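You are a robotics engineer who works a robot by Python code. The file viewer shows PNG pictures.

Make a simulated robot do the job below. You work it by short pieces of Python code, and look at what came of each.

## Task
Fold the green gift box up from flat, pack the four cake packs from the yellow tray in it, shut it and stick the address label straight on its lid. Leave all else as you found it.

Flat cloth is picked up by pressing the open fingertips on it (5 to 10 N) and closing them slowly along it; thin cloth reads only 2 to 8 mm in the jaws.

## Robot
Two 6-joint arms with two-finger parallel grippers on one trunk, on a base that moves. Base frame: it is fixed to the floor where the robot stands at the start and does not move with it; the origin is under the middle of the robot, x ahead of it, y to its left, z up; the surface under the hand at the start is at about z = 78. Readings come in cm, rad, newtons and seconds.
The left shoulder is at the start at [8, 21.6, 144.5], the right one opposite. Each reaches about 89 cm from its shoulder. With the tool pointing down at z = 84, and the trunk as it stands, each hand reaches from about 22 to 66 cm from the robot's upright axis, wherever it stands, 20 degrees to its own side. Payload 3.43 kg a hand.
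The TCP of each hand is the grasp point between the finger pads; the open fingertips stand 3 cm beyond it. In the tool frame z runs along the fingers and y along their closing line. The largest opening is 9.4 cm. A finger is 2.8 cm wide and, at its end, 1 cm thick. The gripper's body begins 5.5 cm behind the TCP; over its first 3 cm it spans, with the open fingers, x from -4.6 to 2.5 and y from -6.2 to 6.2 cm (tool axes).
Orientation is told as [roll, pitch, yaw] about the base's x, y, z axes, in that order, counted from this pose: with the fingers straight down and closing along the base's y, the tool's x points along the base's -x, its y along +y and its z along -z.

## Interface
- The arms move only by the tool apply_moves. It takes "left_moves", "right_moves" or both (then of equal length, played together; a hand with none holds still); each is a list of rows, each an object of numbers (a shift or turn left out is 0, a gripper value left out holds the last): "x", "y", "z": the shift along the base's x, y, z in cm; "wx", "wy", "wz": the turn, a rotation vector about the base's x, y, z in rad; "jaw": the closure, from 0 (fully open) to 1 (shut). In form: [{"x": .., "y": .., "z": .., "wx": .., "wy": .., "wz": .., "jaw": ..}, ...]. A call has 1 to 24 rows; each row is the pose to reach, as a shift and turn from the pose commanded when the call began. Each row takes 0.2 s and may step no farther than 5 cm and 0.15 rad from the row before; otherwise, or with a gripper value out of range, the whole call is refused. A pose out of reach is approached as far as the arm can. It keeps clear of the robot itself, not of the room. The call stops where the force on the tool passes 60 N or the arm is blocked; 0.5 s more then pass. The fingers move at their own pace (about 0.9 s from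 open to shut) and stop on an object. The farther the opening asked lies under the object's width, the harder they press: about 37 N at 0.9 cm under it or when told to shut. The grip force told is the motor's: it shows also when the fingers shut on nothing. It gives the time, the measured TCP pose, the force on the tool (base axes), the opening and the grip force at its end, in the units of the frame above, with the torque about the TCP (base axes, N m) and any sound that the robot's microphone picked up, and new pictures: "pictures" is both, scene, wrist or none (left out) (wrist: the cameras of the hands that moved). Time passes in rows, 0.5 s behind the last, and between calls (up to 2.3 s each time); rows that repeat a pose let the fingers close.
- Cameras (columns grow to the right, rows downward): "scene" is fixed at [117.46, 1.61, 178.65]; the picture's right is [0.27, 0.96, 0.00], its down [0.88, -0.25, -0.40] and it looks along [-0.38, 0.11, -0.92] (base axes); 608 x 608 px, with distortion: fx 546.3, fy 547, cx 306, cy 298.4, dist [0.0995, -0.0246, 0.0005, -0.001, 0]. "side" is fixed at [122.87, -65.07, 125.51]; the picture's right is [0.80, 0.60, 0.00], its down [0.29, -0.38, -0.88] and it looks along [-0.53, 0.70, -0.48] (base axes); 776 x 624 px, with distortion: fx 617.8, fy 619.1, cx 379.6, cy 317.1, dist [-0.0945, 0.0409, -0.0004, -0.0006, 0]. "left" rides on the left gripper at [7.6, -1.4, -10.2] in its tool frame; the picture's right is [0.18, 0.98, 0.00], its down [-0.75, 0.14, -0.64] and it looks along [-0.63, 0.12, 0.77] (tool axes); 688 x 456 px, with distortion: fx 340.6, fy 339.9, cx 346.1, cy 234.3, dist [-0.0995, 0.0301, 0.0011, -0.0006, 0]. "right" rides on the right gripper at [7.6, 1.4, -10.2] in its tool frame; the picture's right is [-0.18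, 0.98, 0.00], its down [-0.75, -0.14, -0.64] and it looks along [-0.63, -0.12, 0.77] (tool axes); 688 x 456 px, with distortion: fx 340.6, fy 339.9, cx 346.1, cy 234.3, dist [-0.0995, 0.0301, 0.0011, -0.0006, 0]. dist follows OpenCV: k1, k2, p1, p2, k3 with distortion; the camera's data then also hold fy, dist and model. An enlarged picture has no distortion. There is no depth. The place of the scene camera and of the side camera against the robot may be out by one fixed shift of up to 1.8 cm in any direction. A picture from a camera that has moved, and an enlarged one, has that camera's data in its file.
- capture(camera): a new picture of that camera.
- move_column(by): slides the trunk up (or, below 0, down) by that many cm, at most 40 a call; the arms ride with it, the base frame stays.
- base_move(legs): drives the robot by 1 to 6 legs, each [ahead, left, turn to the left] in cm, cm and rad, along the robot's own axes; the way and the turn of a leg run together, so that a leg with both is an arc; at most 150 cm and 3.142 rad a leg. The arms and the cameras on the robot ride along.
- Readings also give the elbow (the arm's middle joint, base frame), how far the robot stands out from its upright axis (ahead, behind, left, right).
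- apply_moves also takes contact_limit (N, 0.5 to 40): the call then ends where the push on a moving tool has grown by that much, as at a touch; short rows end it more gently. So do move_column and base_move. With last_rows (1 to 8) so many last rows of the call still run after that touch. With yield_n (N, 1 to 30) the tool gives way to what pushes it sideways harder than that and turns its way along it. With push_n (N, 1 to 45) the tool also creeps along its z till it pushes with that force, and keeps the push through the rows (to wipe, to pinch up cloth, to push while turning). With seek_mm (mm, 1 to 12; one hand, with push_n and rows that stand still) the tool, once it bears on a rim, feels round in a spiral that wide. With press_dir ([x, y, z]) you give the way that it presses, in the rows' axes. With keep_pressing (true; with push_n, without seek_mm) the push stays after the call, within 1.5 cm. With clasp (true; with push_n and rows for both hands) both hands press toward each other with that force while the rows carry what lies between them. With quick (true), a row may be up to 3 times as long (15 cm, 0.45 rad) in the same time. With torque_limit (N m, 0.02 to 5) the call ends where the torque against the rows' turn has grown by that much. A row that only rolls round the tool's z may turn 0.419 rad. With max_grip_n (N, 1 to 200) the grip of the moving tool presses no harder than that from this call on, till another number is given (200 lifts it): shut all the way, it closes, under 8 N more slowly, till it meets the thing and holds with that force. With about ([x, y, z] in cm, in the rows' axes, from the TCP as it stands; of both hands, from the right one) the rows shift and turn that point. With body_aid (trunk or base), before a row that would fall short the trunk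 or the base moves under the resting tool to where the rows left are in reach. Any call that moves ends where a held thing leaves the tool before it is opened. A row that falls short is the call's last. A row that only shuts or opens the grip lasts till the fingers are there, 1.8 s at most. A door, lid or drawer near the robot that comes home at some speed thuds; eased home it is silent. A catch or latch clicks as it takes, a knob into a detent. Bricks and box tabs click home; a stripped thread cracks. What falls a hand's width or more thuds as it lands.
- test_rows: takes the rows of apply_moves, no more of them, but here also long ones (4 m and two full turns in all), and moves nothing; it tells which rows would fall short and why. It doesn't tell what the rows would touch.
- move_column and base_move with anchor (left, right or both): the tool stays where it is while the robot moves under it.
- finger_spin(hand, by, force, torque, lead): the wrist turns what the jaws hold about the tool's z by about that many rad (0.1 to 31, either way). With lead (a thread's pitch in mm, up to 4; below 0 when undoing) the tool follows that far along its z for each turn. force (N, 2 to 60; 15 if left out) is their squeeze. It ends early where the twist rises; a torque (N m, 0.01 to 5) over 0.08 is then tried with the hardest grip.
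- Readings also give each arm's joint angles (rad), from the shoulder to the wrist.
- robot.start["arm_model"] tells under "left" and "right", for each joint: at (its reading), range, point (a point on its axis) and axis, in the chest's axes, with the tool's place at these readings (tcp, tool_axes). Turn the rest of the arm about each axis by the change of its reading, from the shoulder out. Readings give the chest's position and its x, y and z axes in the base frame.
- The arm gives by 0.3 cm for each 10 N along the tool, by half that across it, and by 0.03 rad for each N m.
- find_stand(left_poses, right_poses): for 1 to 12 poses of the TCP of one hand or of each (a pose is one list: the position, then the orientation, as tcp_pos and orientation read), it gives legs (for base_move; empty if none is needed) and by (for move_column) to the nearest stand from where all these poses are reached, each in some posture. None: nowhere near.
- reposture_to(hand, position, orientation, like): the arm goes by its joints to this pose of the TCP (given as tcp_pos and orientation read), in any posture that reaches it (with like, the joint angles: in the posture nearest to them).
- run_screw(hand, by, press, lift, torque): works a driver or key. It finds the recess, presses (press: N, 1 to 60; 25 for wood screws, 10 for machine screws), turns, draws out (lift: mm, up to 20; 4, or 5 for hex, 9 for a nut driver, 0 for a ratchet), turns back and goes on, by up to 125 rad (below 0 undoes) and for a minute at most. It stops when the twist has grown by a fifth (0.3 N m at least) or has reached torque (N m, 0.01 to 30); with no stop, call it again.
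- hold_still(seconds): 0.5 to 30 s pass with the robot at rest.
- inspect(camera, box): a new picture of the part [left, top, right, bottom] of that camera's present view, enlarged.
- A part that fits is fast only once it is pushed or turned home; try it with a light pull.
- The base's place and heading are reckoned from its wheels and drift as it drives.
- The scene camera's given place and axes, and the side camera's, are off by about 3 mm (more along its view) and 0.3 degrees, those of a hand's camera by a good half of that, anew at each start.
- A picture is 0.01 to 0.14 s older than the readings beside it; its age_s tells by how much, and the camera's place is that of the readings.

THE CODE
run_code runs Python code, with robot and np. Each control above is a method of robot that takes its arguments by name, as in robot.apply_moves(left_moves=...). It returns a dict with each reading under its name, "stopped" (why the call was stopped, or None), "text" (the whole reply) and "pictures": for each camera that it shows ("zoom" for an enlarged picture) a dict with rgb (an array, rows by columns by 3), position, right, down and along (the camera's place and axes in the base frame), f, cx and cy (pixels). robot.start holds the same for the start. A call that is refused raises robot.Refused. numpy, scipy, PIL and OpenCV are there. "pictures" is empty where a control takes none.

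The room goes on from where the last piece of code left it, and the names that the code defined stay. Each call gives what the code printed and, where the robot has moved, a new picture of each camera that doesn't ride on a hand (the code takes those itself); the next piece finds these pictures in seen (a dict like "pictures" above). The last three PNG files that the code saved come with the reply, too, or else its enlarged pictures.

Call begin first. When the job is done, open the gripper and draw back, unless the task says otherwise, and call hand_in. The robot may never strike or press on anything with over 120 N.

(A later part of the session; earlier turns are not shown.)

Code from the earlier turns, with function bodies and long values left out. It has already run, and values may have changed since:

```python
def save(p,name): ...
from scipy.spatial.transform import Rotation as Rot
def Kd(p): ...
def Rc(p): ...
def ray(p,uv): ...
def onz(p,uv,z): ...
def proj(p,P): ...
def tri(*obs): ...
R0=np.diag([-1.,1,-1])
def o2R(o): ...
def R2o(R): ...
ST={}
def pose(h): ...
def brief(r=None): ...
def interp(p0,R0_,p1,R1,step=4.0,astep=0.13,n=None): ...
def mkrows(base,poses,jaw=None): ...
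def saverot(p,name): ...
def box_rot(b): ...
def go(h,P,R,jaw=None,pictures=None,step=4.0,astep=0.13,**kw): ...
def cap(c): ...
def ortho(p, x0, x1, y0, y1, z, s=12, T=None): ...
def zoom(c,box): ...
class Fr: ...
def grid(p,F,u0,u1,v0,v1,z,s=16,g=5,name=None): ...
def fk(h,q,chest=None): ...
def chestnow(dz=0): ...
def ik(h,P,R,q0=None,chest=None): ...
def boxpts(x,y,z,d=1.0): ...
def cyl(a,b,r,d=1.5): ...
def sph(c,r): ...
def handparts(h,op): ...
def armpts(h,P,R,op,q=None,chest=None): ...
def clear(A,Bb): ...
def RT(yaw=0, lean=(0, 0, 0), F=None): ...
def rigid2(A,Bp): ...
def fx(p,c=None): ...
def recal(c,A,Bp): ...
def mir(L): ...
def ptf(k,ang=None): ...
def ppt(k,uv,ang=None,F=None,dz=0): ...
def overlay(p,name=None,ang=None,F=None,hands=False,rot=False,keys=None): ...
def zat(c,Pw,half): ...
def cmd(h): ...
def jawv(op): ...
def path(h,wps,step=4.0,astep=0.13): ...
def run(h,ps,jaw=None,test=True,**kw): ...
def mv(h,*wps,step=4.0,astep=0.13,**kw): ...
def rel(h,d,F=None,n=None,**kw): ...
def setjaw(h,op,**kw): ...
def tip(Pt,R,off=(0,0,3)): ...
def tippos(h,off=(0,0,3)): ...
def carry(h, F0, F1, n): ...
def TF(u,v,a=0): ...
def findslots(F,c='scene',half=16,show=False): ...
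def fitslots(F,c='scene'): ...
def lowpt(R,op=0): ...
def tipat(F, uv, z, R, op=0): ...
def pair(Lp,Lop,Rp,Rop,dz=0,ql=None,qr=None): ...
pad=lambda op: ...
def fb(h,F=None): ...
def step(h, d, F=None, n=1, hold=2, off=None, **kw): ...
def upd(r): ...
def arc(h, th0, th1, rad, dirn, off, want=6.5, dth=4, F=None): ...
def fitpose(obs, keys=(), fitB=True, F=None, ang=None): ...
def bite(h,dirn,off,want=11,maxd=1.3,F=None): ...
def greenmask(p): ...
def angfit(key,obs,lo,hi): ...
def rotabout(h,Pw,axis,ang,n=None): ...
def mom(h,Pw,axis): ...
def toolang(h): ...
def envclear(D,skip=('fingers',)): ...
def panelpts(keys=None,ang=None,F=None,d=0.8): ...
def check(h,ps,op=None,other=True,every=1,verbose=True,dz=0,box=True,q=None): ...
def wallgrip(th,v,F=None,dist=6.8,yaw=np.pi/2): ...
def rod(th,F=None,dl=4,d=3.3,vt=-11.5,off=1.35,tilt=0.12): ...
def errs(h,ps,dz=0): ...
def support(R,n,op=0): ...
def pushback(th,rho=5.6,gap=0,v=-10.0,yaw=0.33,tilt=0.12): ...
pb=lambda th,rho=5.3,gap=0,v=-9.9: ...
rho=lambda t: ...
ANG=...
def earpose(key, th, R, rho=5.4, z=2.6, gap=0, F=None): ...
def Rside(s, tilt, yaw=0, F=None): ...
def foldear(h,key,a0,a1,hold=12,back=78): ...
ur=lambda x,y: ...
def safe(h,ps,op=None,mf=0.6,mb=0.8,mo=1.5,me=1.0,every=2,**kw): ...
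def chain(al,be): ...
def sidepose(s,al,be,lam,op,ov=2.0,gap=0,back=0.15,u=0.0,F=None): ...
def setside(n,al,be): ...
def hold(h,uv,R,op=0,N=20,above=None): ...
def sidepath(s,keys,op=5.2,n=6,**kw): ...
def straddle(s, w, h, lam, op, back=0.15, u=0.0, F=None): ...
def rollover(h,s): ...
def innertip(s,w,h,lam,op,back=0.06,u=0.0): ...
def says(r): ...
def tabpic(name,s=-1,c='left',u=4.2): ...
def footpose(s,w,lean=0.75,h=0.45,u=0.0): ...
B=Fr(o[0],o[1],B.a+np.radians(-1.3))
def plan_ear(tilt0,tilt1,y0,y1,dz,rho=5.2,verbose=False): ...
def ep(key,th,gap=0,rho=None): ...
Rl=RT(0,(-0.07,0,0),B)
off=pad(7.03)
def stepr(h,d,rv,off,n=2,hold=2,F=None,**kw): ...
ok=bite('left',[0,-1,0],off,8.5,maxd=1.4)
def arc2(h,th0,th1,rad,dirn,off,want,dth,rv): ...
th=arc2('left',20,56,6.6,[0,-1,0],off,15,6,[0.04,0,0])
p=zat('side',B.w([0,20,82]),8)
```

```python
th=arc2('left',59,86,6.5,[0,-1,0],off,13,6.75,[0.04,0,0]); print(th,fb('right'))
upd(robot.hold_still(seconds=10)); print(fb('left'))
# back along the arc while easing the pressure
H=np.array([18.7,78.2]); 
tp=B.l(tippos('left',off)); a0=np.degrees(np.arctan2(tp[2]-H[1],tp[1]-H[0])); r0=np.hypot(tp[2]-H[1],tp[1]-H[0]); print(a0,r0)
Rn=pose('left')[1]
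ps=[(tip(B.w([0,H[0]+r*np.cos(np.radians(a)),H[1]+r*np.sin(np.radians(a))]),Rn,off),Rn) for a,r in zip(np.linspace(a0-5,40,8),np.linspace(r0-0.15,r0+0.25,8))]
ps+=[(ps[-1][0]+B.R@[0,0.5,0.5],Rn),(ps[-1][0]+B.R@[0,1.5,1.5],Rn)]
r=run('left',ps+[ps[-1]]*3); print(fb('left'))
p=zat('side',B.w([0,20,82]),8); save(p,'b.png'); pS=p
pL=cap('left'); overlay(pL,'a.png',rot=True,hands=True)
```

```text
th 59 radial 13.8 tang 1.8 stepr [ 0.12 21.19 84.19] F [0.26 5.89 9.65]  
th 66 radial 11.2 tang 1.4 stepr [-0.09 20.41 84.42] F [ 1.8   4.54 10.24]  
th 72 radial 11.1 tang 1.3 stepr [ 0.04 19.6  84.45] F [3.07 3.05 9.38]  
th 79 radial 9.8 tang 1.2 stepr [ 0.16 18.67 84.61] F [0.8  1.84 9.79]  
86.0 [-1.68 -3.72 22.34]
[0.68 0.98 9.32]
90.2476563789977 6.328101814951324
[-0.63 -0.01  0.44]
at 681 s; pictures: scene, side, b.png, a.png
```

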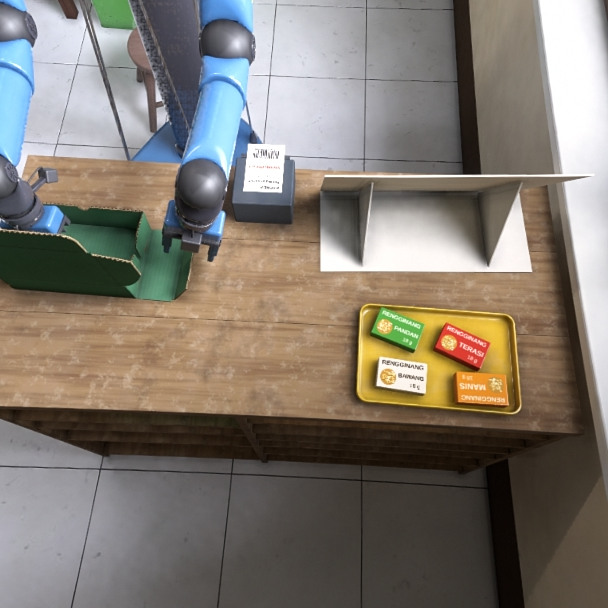

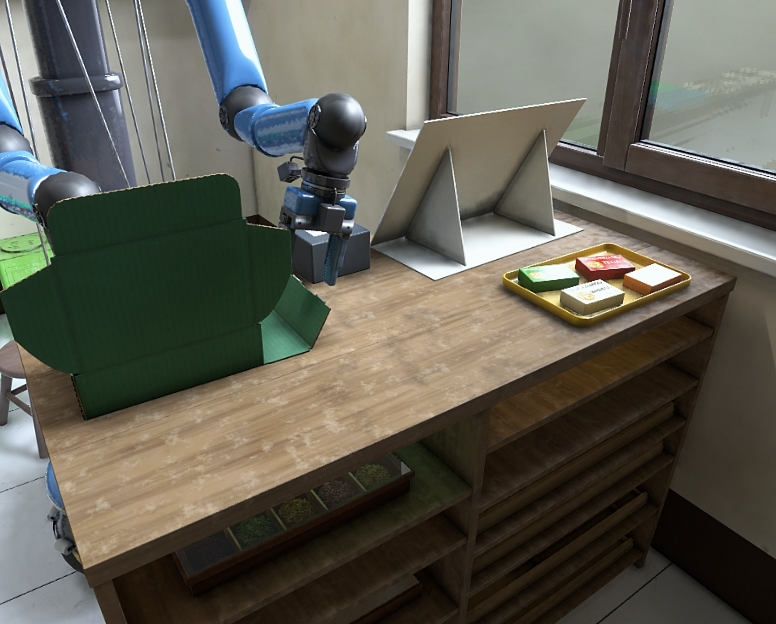

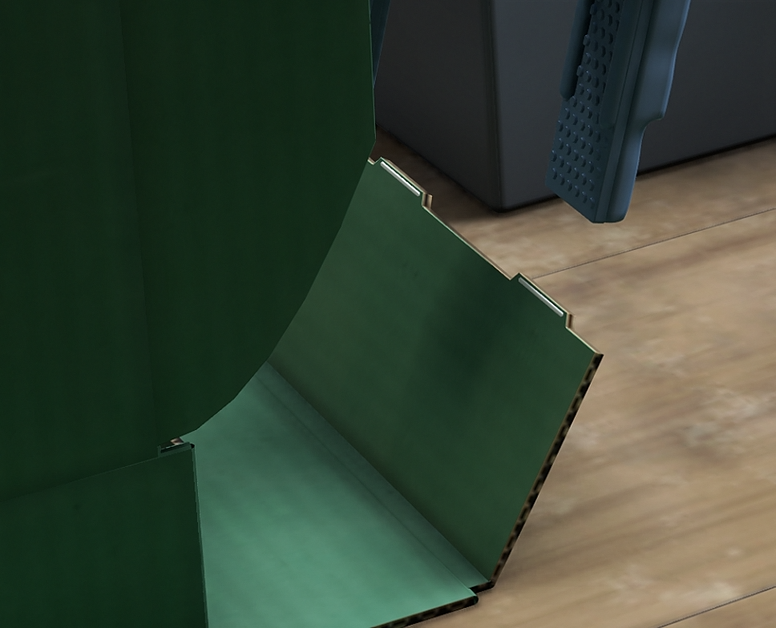

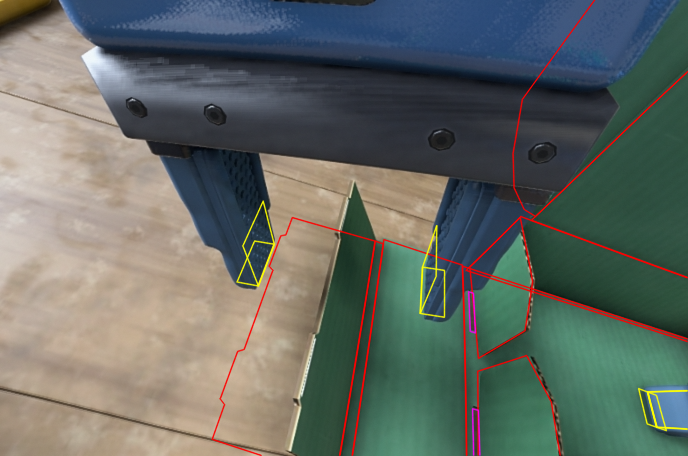

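```python
o=B.w([0,0.15,0]); B=Fr(o[0],o[1],B.a)
B2,a2=fitpose([(pS,'inL',(7.1,25.3),(600,355))],keys=('inL',),fitB=False,ang={**ANG,'topL':27,'inL':27})
setside('L',0,27+a2['inL']); be0=27+a2['inL']; print(be0)
P0,Rz=cmd('left')
pg=sidepose(1,0,be0,40,0,ov=4.4,gap=1.0)
mv('left',(P0+B.R@[0,5.5,3],Rz),step=2)
setjaw('left',0)
ps=path('left',[(pg[0]+B.R@[0,3.0,3.5],pg[1]),pg],step=1.5,astep=0.1)
r=safe('left',ps+[ps[-1]]*2,op=0,me=2.0,mf=0.3,contact_limit=5); print(r['stopped'],fb('left'),B.l(tippos('left')))
p=zat('side',B.w([0,20,82]),8); overlay(p,'b.png',hands=True,keys=['outL','topL','inL'])
```

```text
fit res 0.32 dB [0. 0. 0.] {'inL': np.float64(29.4)}
56.42071730004237
left n=11 ik 0.0 | other (21.9, 'fingers', 'body', 8) | env (0.0, 'cam', 'printer', 8) | box (3.5, 'body', 'inL', 8) | fingers (1.0, 'f', 'inL', 8) | q [ 0.16  0.36  0.    1.15  0.71 -1.51 -0.2 ]
[0.0, 0.0, 0.0, 0.0, 0.0, 0.0, 0.0, 0.0, 0.0, 0.0, 0.0]
Traceback (most recent call last):
  File "code108", line 9, in <module>
    r=safe('left',ps+[ps[-1]]*2,op=0,me=2.0,mf=0.3,contact_limit=5); print(r['stopped'],fb('left'),B.l(tippos('left')))
  File "code61", line 6, in safe
    print(errs(h,ps)); raise RuntimeError('plan not clear')
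                       ^^^^^^^^^^^^^^^^^^^^^^^^^^^^^^^^^^^^
RuntimeError: plan not clear
at 684 s; pictures: scene, side
```

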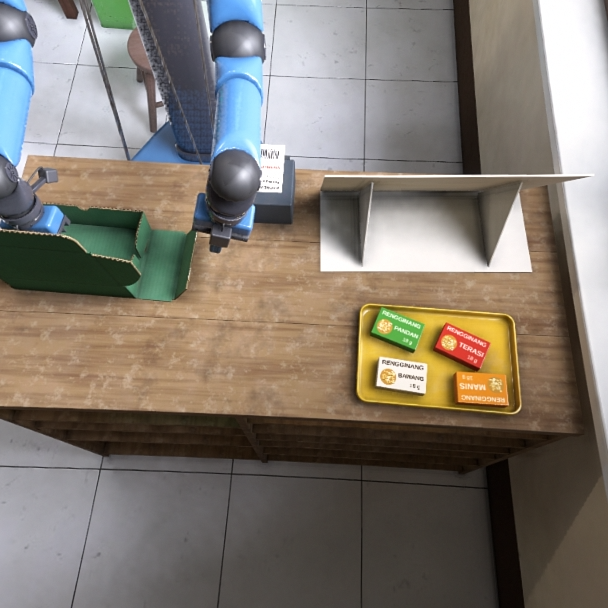

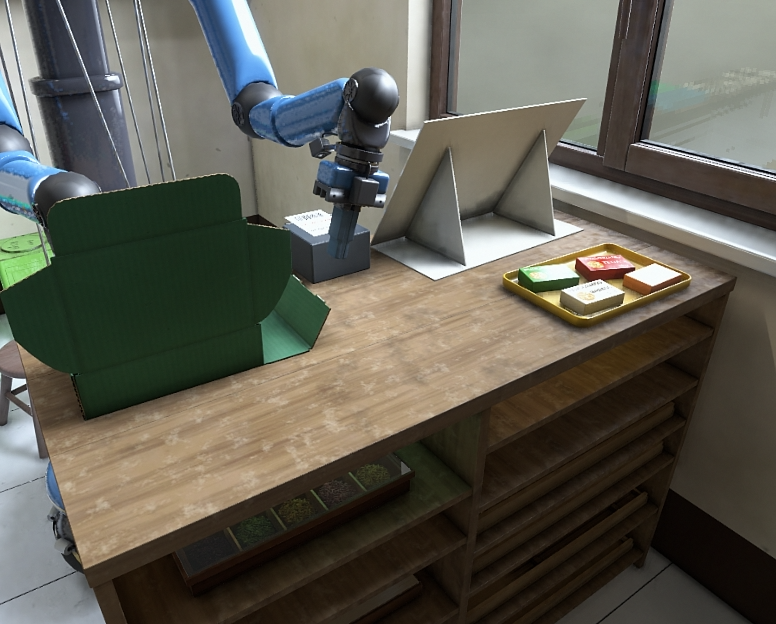

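```python
pg=sidepose(1,0,be0,39,0,ov=4.2,gap=1.0,back=-0.12,u=1.0)
ps=path('left',[(pg[0]+B.R@[0,2.5,4.0],pg[1]),pg],step=1.5,astep=0.1)
r=safe('left',ps+[ps[-1]]*2,op=0,me=2.0,mf=0.3,contact_limit=5); print(r['stopped'],fb('left'),B.l(tippos('left')),tippos('left',lowpt(pose('left')[1])[0]))
p=zat('side',B.w([0,20,82]),8); overlay(p,'b.png',hands=True,keys=['outL','topL','inL'])
K=[(0,be0,39,-0.12,1.0),(6,be0+8,39,-0.12,1.0),(20,be0+8,36,-0.1,0.8),(45,be0+8,28,0.0,0.4),(70,be0+8,22,0.1,0),(88,be0+8,18,0.15,0)]
def lift_path(K,n=5):
    out=[]
    for a,b in zip(K[:-1],K[1:]):
        for t in np.arange(1,n+1)/n:
            k=np.array(a)*(1-t)+np.array(b)*t; out.append(sidepose(1,k[0],k[1],k[2],0,ov=4.2,back=k[3],u=k[4]))
    return out
LP=lift_path(K); check('left',LP,op=0,box=False)
print([round(float(B.l(P+R@[0,0,3])[1]),1) for P,R in LP]); print([round(float(B.l(P+R@[0,0,3])[2]),1) for P,R in LP])
```

```text
left n=11 ik 0.0 | other (22.0, 'fingers', 'body', 8) | env (4.0, 'cam', 'printer', 8) | box (3.8, 'body', 'inL', 8) | fingers (0.9, 'f', 'inL', 6) | q [ 0.13  0.65  0.    0.68  0.63 -1.61 -0.29]
None [-0.14 -0.26  0.53] [ 1.08 21.95 79.21] [66.99 -6.74 78.47]
left n=25 ik 0.0 | other (8.6, 'body', 'body', 24) | env (4.2, 'cam', 'printer', 0) | box (1000000000.0,) | fingers (1000000000.0,) | q [-0.25  0.35  0.    1.53  0.28 -1.67  0.27]
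[20.8, 20.7, 20.6, 20.5, 20.3, 20.2, 20.0, 19.8, 19.6, 19.4, 18.9, 18.4, 17.9, 17.3, 16.7, 16.0, 15.3, 14.6, 13.9, 13.1, 12.6, 12.0, 11.5, 11.0, 10.4]
[79.9, 80.1, 80.3, 80.6, 80.8, 81.2, 81.6, 82.0, 82.3, 82.7, 83.3, 83.9, 84.4, 84.9, 85.3, 85.7, 86.0, 86.3, 86.5, 86.6, 86.6, 86.6, 86.6, 86.5, 86.4]
at 689 s; pictures: scene, side, b.png
```

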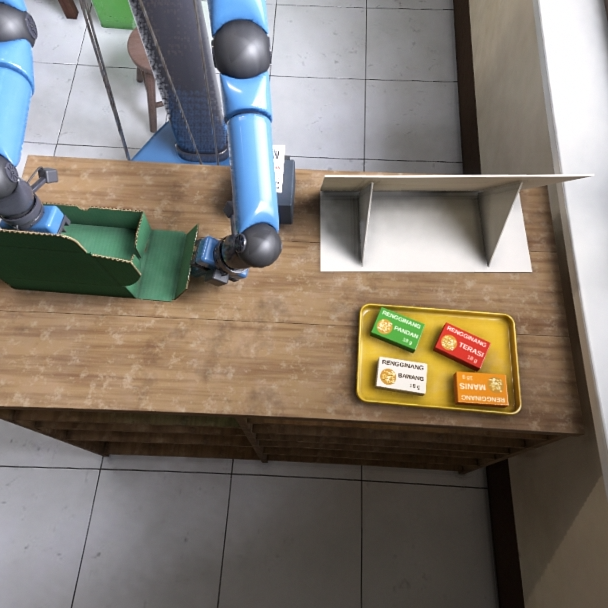

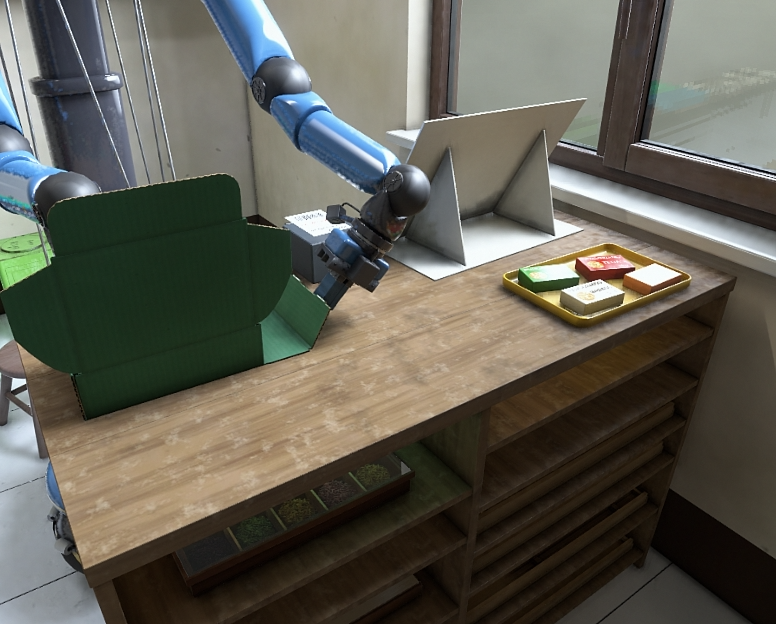

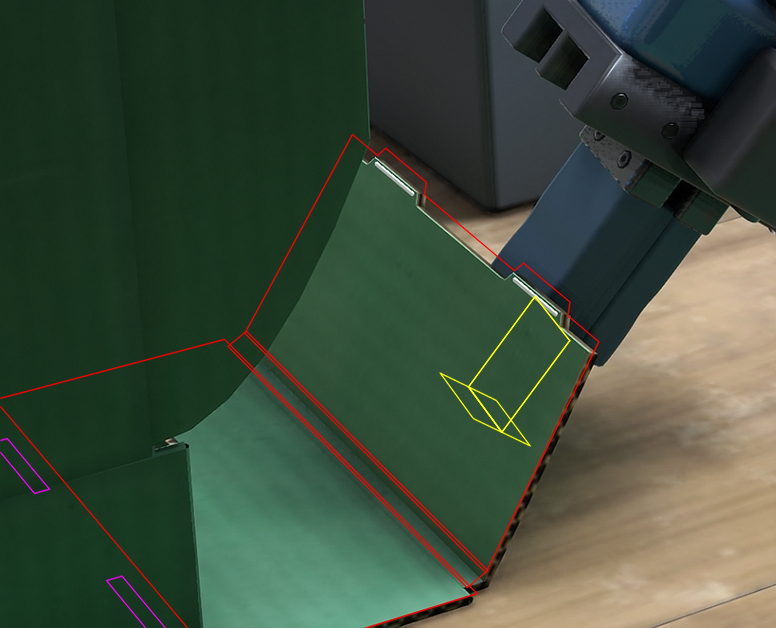

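```python
ps=path('left',[LP[0]],step=0.4)+LP[1:15]
r=run('left',ps[:9]+[ps[8]]*2,contact_limit=8); print(r['stopped'],fb('left'),B.l(tippos('left')))
if not r['stopped']:
    r=run('left',ps[9:]+[ps[-1]]*2,contact_limit=8); print(r['stopped'],fb('left'),B.l(tippos('left')))
setside('L',45,be0+8)
p=zat('side',B.w([0,17,83]),9); overlay(p,'b.png',hands=True,keys=['outL','topL','inL'])
overlay(cap('left'),'a.png',rot=True,hands=True); print(fb('right'))
```

```text
None [ 0.53  0.63 -0.45] [ 0.85 20.05 81.1 ]
None [0.86 1.13 0.13] [ 0.46 16.68 85.41]
[-1.73 -4.07 21.9 ]
at 695 s; pictures: scene, side, b.png, a.png
```

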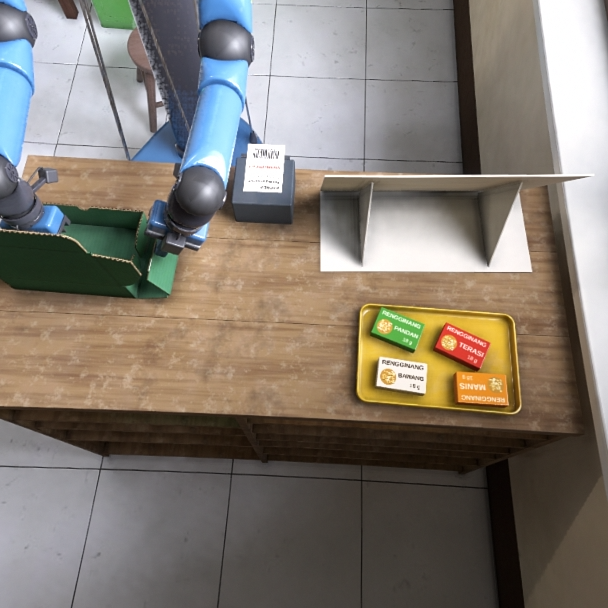

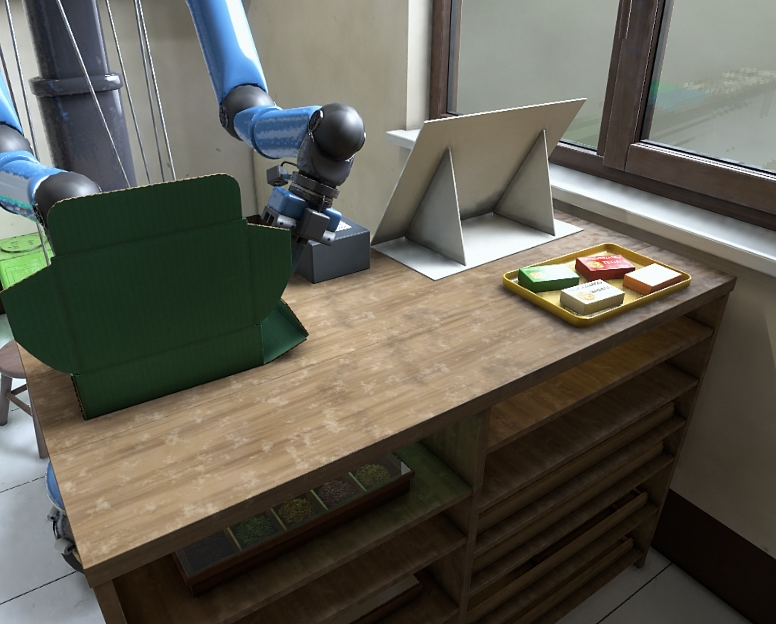

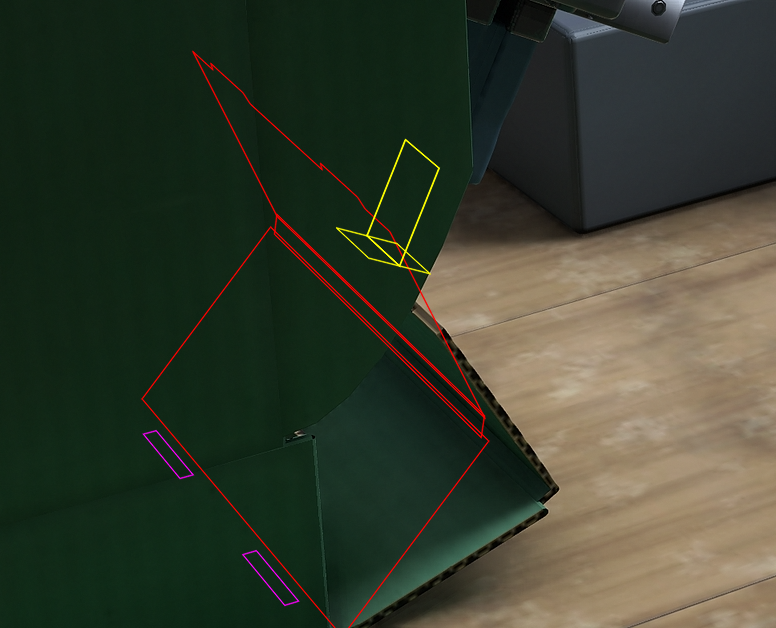

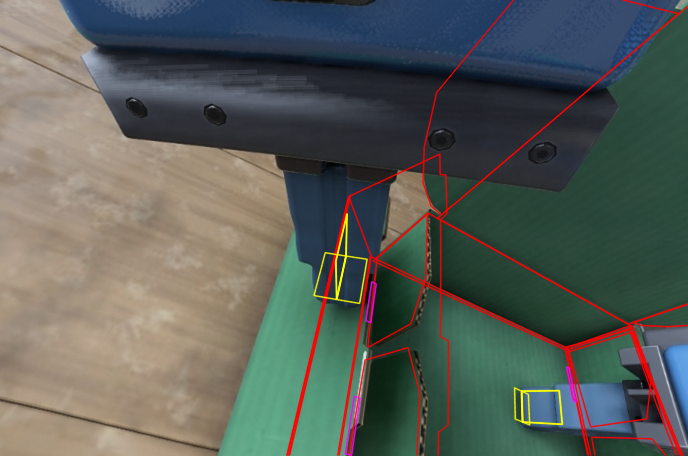

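```python
P0,Rz=cmd('left')
ps=path('left',[(P0+B.R@[0,2.0,-0.3],Rz),(P0+B.R@[0,4.5,-0.8],Rz),(P0+B.R@[0,7,-0.8],Rz)],step=0.7)
r=run('left',ps+[ps[-1]]*3); print(fb('left'))
upd(robot.hold_still(seconds=2))
setside('L',3,70)
pS=zat('side',B.w([0,18,82]),8); overlay(pS,'b.png',hands=True,keys=['outL','topL','inL'])
pC=zat('scene',B.w([0,18,82]),11); overlay(pC,'c.png',hands=True,keys=['outL','topL','inL'])
```

```text
[-0.13  0.33 -0.05]
at 700 s; pictures: scene, side, b.png, c.png
```

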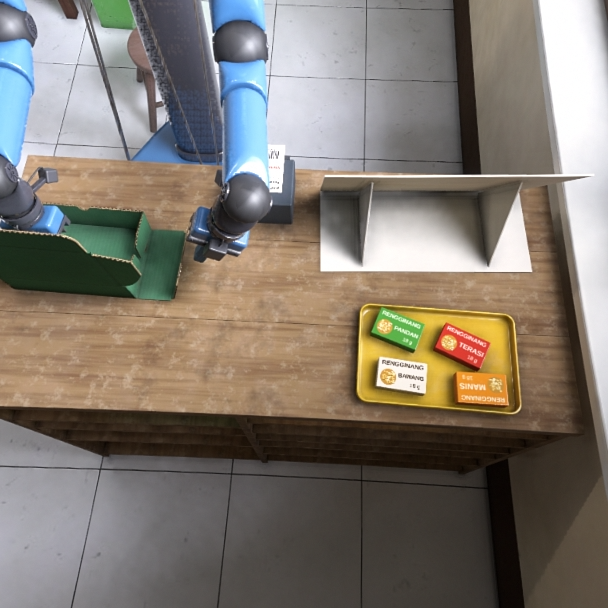

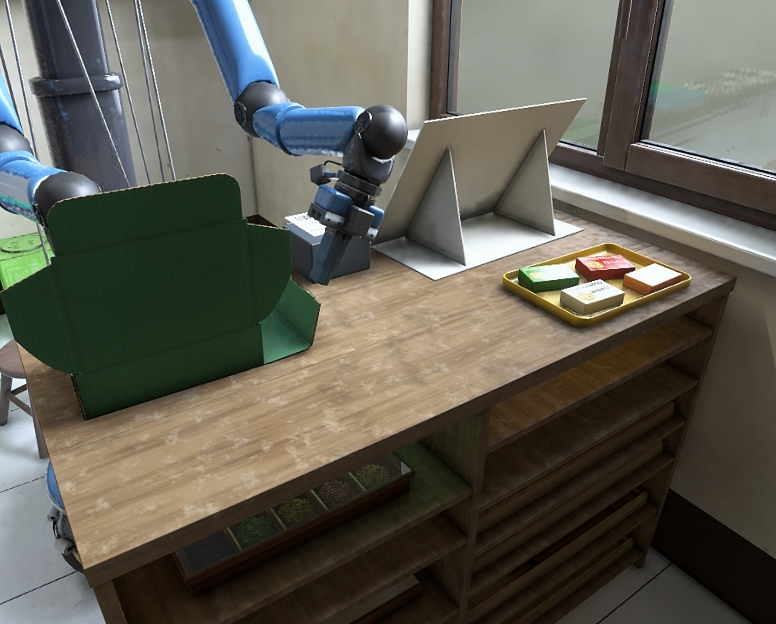

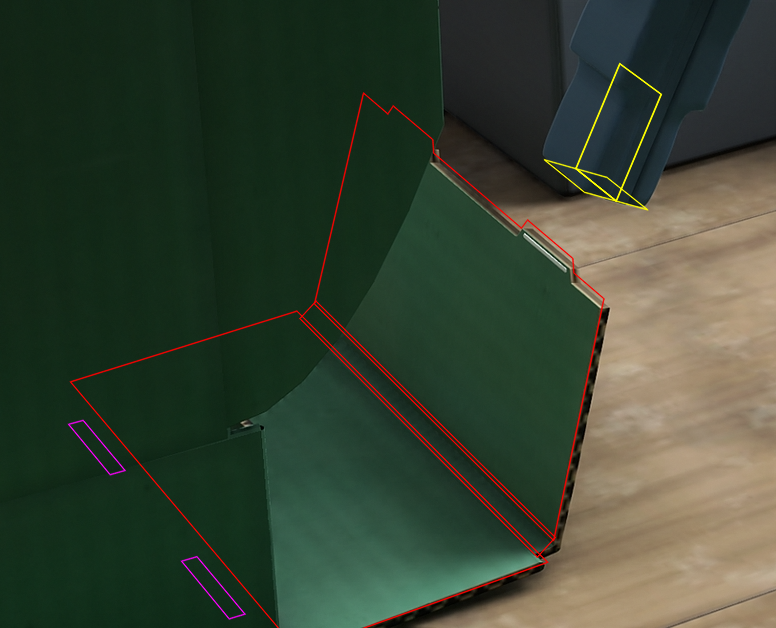

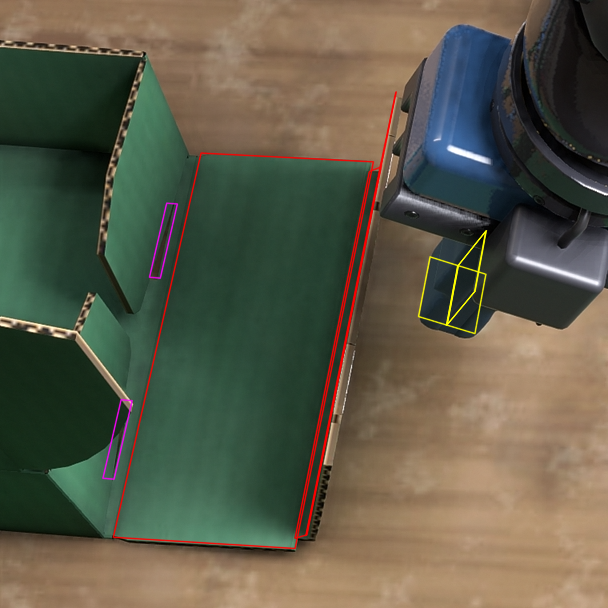

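```python
def gp(al,phi,dep=2.6,s=1,back=0.0):
    H2,e,n=chain(al,phi-al); C=H2+(6.3-dep)*e
    R=B.R@Rot.from_rotvec([-s*np.radians(90-phi),0,0]).as_matrix()@Rot.from_rotvec([0,-back,0]).as_matrix()@R0
    return tip(B.w([0,s*C[0],78.15+C[1]]),R),R
setside('L',2.5,69)
P0,Rz=cmd('left'); mv('left',(P0+[0,0,3],Rz),step=2); setjaw('left',3.0)
ps=path('left',[gp(2.5,71.5,-2.0),gp(2.5,71.5,2.6)],step=1.2,astep=0.08)
r=safe('left',ps+[ps[-1]]*2,op=3.0,me=2.0,mf=0.5,contact_limit=4); print(r['stopped'],fb('left'))
if not r['stopped']:
    r=setjaw('left',0,max_grip_n=20); upd(robot.hold_still(seconds=0.6)); print(ST['left_opening'],ST['left_grip_force'],fb('left'))
overlay(cap('left'),'a.png',rot=True,hands=True)
```

```text
left n=9 ik 0.0 | other (17.7, 'body', 'body', 6) | env (6.6, 'cam', 'printer', 6) | box (5.6, 'body', 'inL', 6) | fingers (1.5, 'f', 'inL', 4) | q [-0.04  0.42  0.    1.31  0.33 -1.72  0.03]
None [ 1.05  0.02 -0.23]
0.2 18.0 [-0.02  2.6   0.11]
at 708 s; pictures: scene, side, a.png
```

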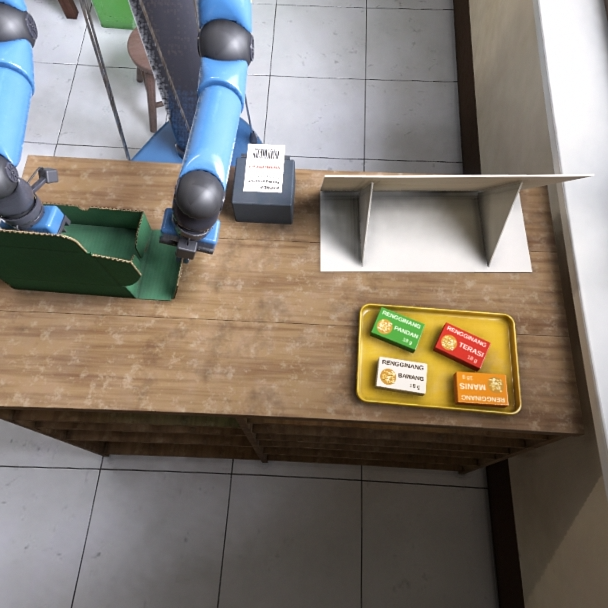

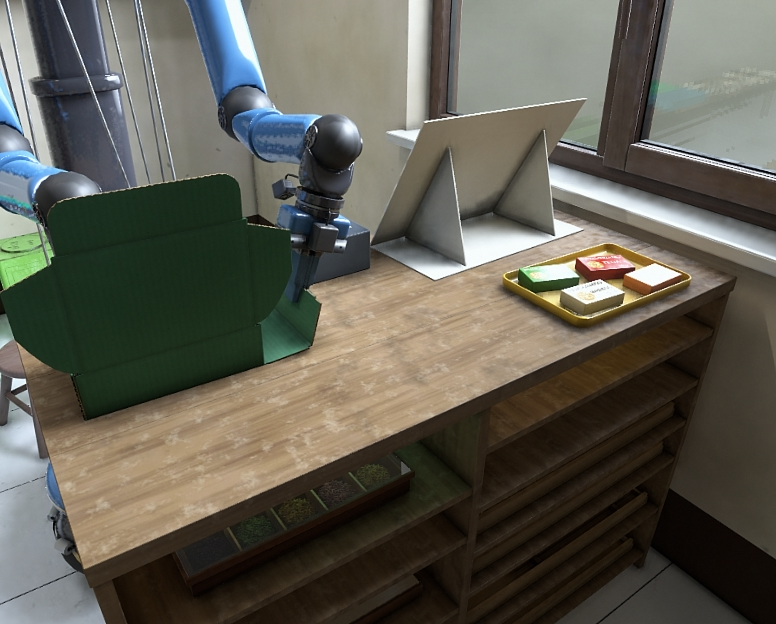

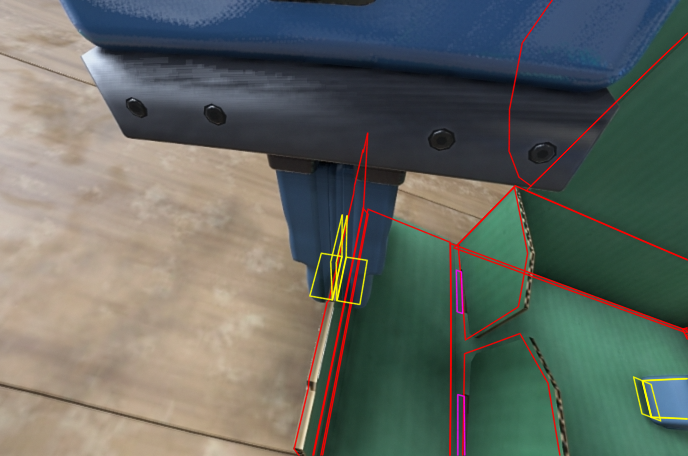

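```python
AL=np.linspace(2.5,86,15); PH=np.interp(AL,[2.5,86],[71.5,100])
ps=[gp(a,f) for a,f in zip(AL,PH)]
w=check('left',ps,op=0.2,box=False); print(errs('left',ps))
BP=panelpts(['lid','dustL','back','tuck']); print(min(clear(armpts('left',P,R,0.2),BP) for P,R in ps))
def carryside(h,AL,PH,s=1):
    for i in range(1,len(AL)):
        (Pa,Ra),(Pb,Rb)=gp(AL[i-1],PH[i-1],s=s),gp(AL[i],PH[i],s=s)
        t=np.radians(AL[i-1]); rad=np.array([0,s*np.cos(t),np.sin(t)]); f=fb(h)
        d=B.R.T@((Pb+Rb@[0,0,3])-(Pa+Ra@[0,0,3]))+rad*np.clip((f@rad)*0.015,-0.12,0.12)+np.array([np.clip(f[0]*0.012,-.06,.06),0,0])
        print(f'al {AL[i-1]:.0f} rad {f@rad:.1f}',end=' ')
        r=stepr(h,d,[s*np.radians(PH[i]-PH[i-1]),0,0],(0,0,3))
        if r['stopped'] or np.linalg.norm(fb(h))>14: print('halt at',AL[i]); return i
    return i
if w[0]<0.1 and w[1][0]>2:
    i=carryside('left',AL[:11],PH[:11]); setside('L',AL[i],PH[i]-AL[i]); print(fb('right'))
    pC=zat('scene',B.w([0,13,84]),11); overlay(pC,'c.png',keys=['outL','topL','inL'])
    overlay(cap('right'),'a.png',rot=True)
```

```text
left n=15 ik 0.0 | other (5.8, 'body', 'body', 14) | env (6.6, 'cam', 'printer', 0) | box (1000000000.0,) | fingers (1000000000.0,) | q [-0.42  0.55  0.    1.32 -0.17 -1.94  0.31]
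[0.0, 0.0, 0.0, 0.0, 0.0, 0.0, 0.0, 0.0, 0.0, 0.0, 0.0, 0.0, 0.0, 0.0, 0.0]
(4.1, 'body', 'dustL')
al 2 rad 2.6 stepr [-0.09 19.86 83.15] F [-1.63  1.88 -0.18]  
al 8 rad 1.8 stepr [-0.14 19.5  83.82] F [-1.88  1.92 -1.49]  
al 14 rad 1.5 stepr [-0.05 19.36 84.5 ] F [-1.92  2.28 -1.47]  
al 20 rad 1.6 stepr [-0.08 18.72 85.18] F [-1.59  2.48 -0.98]  
al 26 rad 1.8 stepr [-0.04 18.26 85.96] F [ 0.58  1.5  -2.29]  
al 32 rad 0.0 stepr [-0.05 17.71 86.27] F [ 0.92  2.82 -1.06]  
al 38 rad 1.6 stepr [ 0.02 17.09 86.95] F [ 1.47  2.53 -0.61]  
al 44 rad 1.4 stepr [-0.04 16.39 87.46] F [ 0.79  2.32 -1.42]  
al 50 rad 0.4 stepr [-0.06 15.78 87.76] F [ 0.95  0.91 -2.63]  
al 56 rad -1.7 stepr [-0.03 15.01 88.17] F [ 0.2   2.97 -0.35]  
[-1.89 -3.82 21.72]
at 717 s; pictures: scene, side, c.png, a.png
```

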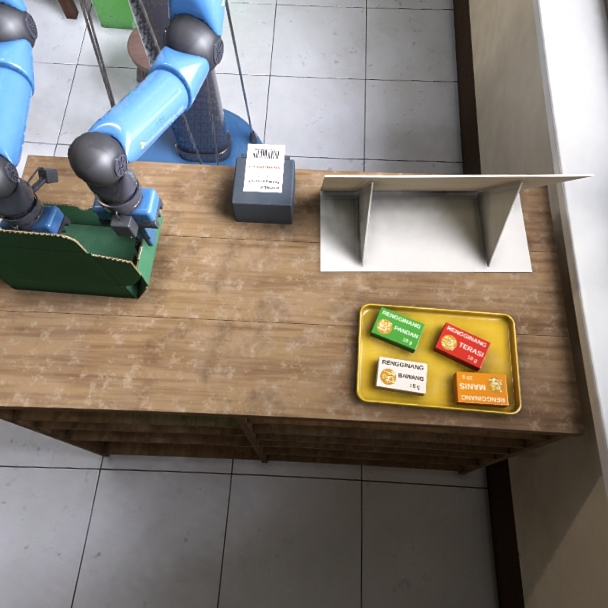

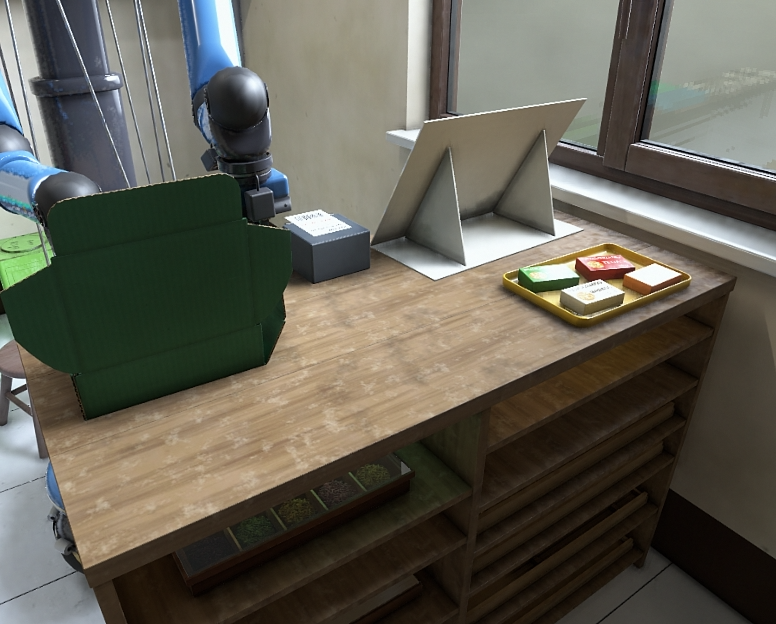

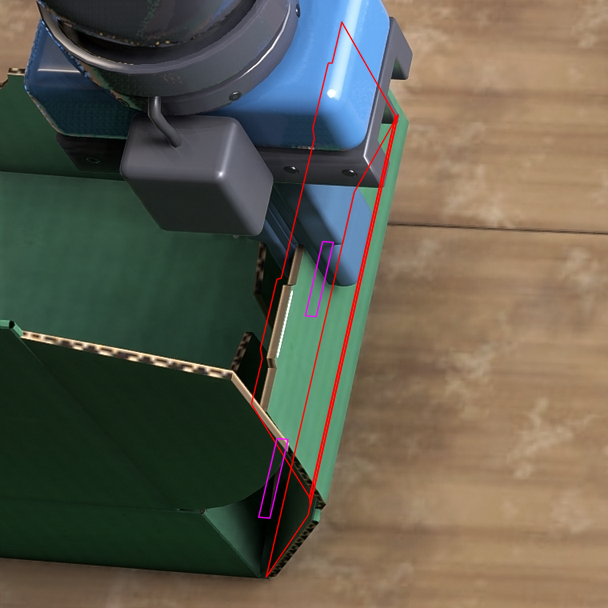

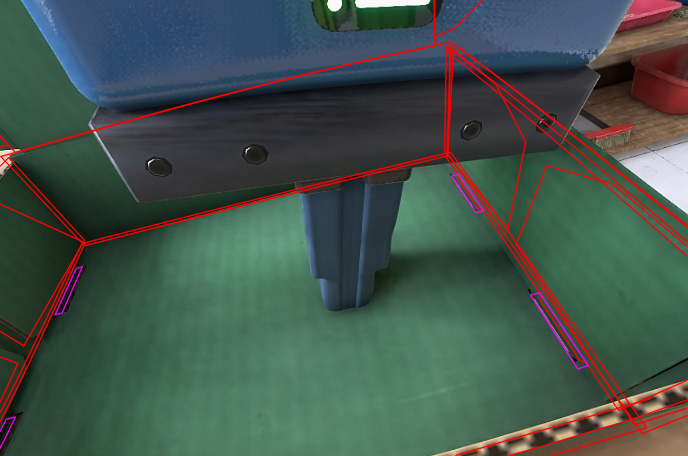

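```python
AL2=np.r_[AL[10:],90,93]; PH2=np.r_[PH[10:],102,104]
i=carryside('left',AL2,PH2); setside('L',AL2[i],PH2[i]-AL2[i]); print(fb('right'))
upd(robot.hold_still(seconds=10)); print(fb('left'))
overlay(cap('left'),'a.png',rot=True)
pC=zat('scene',B.w([0,11,84]),11); overlay(pC,'c.png',keys=['outL','topL','inL'])
```

```text
al 62 rad 1.1 stepr [ 0.02 14.21 88.47] F [-1.35  2.32  0.23]  
al 68 rad 1.1 stepr [ 0.03 13.44 88.83] F [-2.01  2.28  0.61]  
al 74 rad 1.2 stepr [ 0.03 12.55 88.95] F [-1.6   1.94 -0.59]  
al 80 rad -0.2 stepr [-0.1  11.65 89.07] F [0.97 2.48 0.14]  
al 86 rad 0.3 stepr [-0.01 11.11 89.05] F [ 1.67  1.92 -0.21]  
al 90 rad -0.2 stepr [ 0.11 10.65 89.06] F [1.1  2.88 1.47]  
[-1.48 -3.23 22.42]
[1.13 3.06 1.7 ]
at 732 s; pictures: scene, side, a.png, c.png
```

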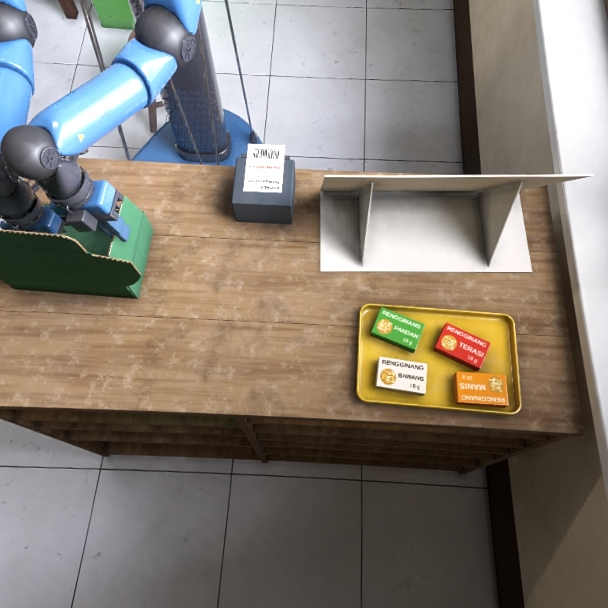

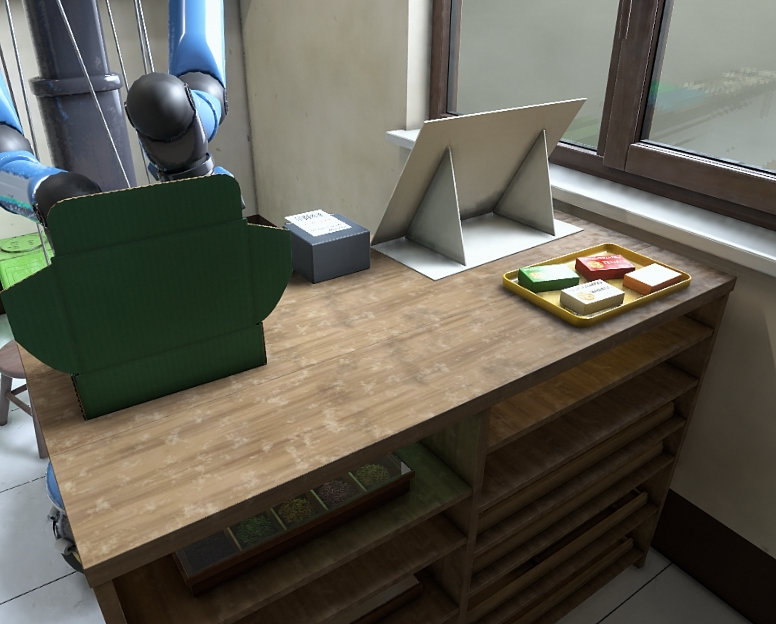

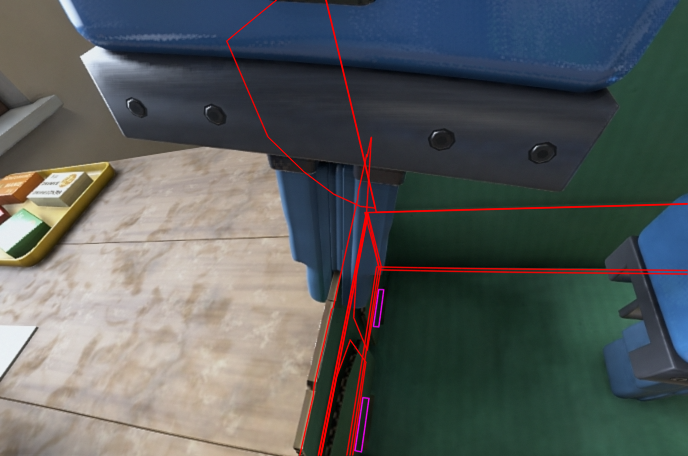

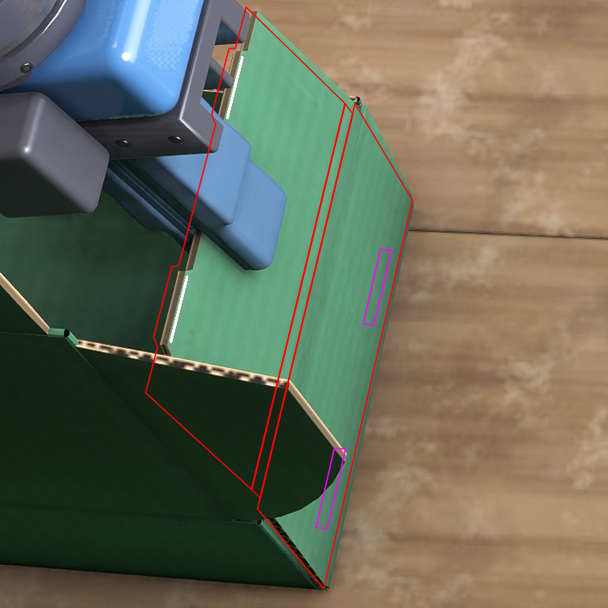

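```python
i=carryside('left',np.array([93,87,81,75,69]),np.array([104,104,104,104,104.])); 
setjaw('left',3.0)
P0,Rz=cmd('left')
Rb=B.R@Rot.from_rotvec([0,-0.15,0]).as_matrix()@B.R.T@Rz
t0=tippos('left')
ps=path('left',[(tip(t0+B.R@[0,-0.7,4.0],Rb),Rb)],step=1,astep=0.04)
print(errs('left',ps)); r=run('left',ps+[ps[-1]]*2,contact_limit=4); print(r['stopped'],fb('left'))
setside('L',67,40)
pC=zat('scene',B.w([0,12,84]),11); overlay(pC,'c.png',keys=['outL','topL','inL'])
pL=cap('left'); overlay(pL,'a.png',rot=True,hands=True)
```

```text
al 93 rad 1.5 stepr [ 0.07 11.21 88.95] F [-0.43  0.48 -0.5 ]  
al 87 rad -0.5 stepr [-0.08 11.9  88.93] F [-0.84  0.11 -1.88]  
al 81 rad -1.8 stepr [ 0.04 12.78 88.76] F [ 2.05 -0.02  1.09]  
al 75 rad 1.0 stepr [ 0.02 13.21 88.59] F [-0.17  0.31  1.16]  
[0.0, 0.0, 0.0, 0.0, 0.0]
None [-0.56  0.09  0.35]
at 739 s; pictures: scene, side, c.png, a.png
```

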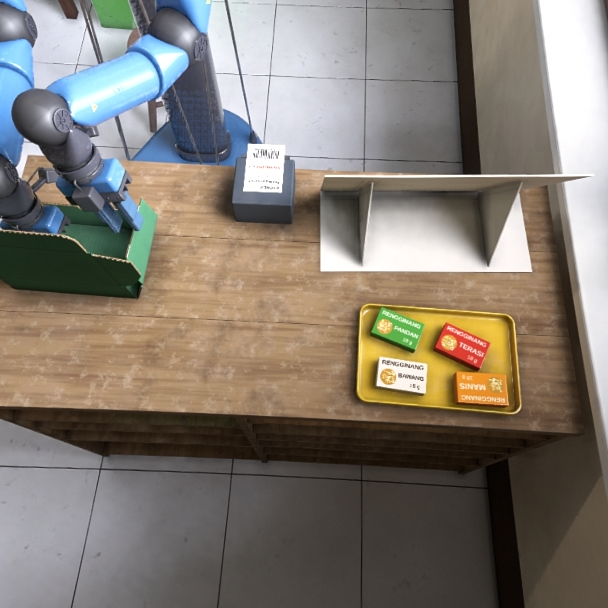

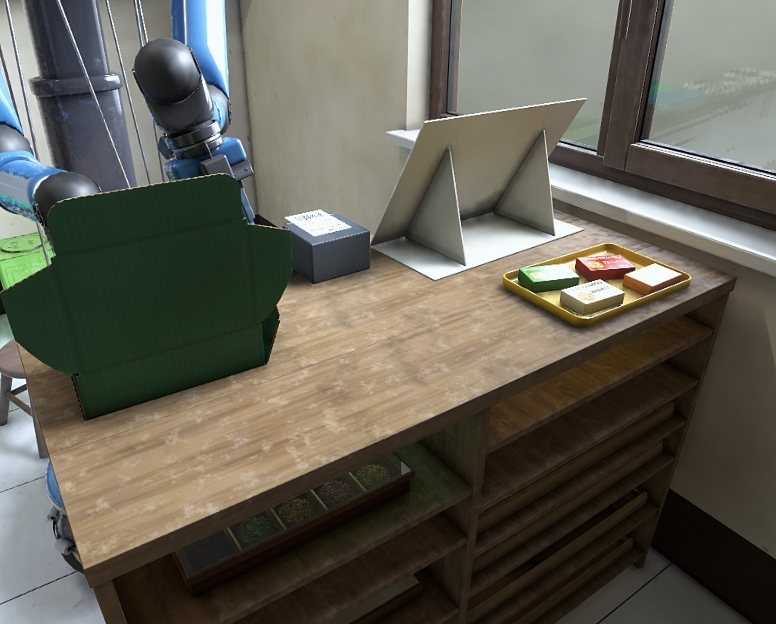

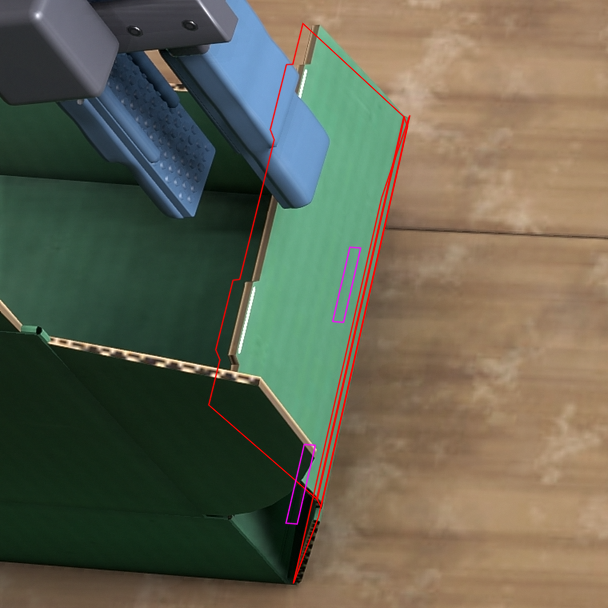

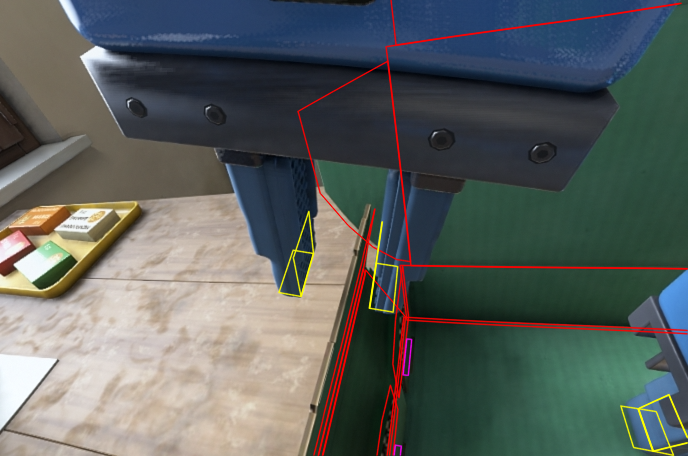

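```python
setside('L',68,35); OP=5.6
P0,Rz=cmd('left'); t0=tippos('left')
pg=sidepose(1,68,35,33,OP,gap=1.3)
Rm=B.R@Rot.from_rotvec([-0.2,0,0]).as_matrix()@Rot.from_rotvec([0,-0.15,0]).as_matrix()@R0
ps=path('left',[(tip(t0+B.R@[0,2.5,0.7],Rz),Rz),(tip(t0+B.R@[0,6,0.5],Rm),Rm)],step=1.5,astep=0.08)
r=safe('left',ps,op=3.0,mf=0.4)
setjaw('left',OP)
ps=path('left',[pg],step=1.5,astep=0.08); r=safe('left',ps,op=OP,mf=0.5,me=2)
KL=[(68,35,33),(72,48,33),(88,55,33),(90,70,33),(90,80,33)]
SP=sidepath(1,KL,op=OP,n=5)
for P,R in SP[4::3]: print(B.l(P+R@[0,-OP/2-0.43,3])-[0,0,78.15],B.l(P+R@[0,OP/2,3])-[0,0,78.15])
w=check('left',SP,op=OP,box=False)
ps=path('left',[SP[0]],step=0.6)+SP[1:12]
r=run('left',ps+[ps[-1]]*2,contact_limit=8); print(r['stopped'],fb('left'))
setside('L',89,61)
pC=zat('scene',B.w([0,11,84]),11); overlay(pC,'c.png',keys=['outL','topL','inL'])
pL=cap('left'); overlay(pL,'a.png',rot=True,hands=True,keys=['outL','topL','inL'])
```

```text
left n=8 ik 0.0 | other (8.3, 'body', 'wrist', 0) | env (10.3, 'elbow', 'printer', 7) | box (5.8, 'body', 'tuck', 0) | fingers (1.4, 'f', 'inL', 0) | q [-0.13  0.39  0.    1.7   0.2  -1.92  0.17]
left n=5 ik 0.0 | other (14.5, 'fingers', 'body', 4) | env (8.7, 'body', 'printer', 4) | box (7.8, 'body', 'inL', 4) | fingers (1.4, 'f', 'inL', 4) | q [ 0.03  0.33  0.    1.52  0.59 -1.7   0.08]
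[ 0.   12.03 10.85] [ 0.   17.09  7.56]
[ 0.    9.88 10.49] [ 0.   14.93  7.2 ]
[-0.    8.28  9.77] [ 0.   13.34  6.49]
[0.   7.7  9.15] [ 0.   12.75  5.87]
[-0.    7.39  8.67] [-0.   12.45  5.39]
[-0.    7.23  8.26] [-0.   12.29  4.97]
left n=20 ik 0.0 | other (6.4, 'fingers', 'body', 19) | env (8.9, 'body', 'printer', 0) | box (1000000000.0,) | fingers (1000000000.0,) | q [-0.14  0.32  0.    1.44  0.55 -1.54  0.17]
None [0.24 0.44 1.82]
at 747 s; pictures: scene, side, c.png, a.png
```

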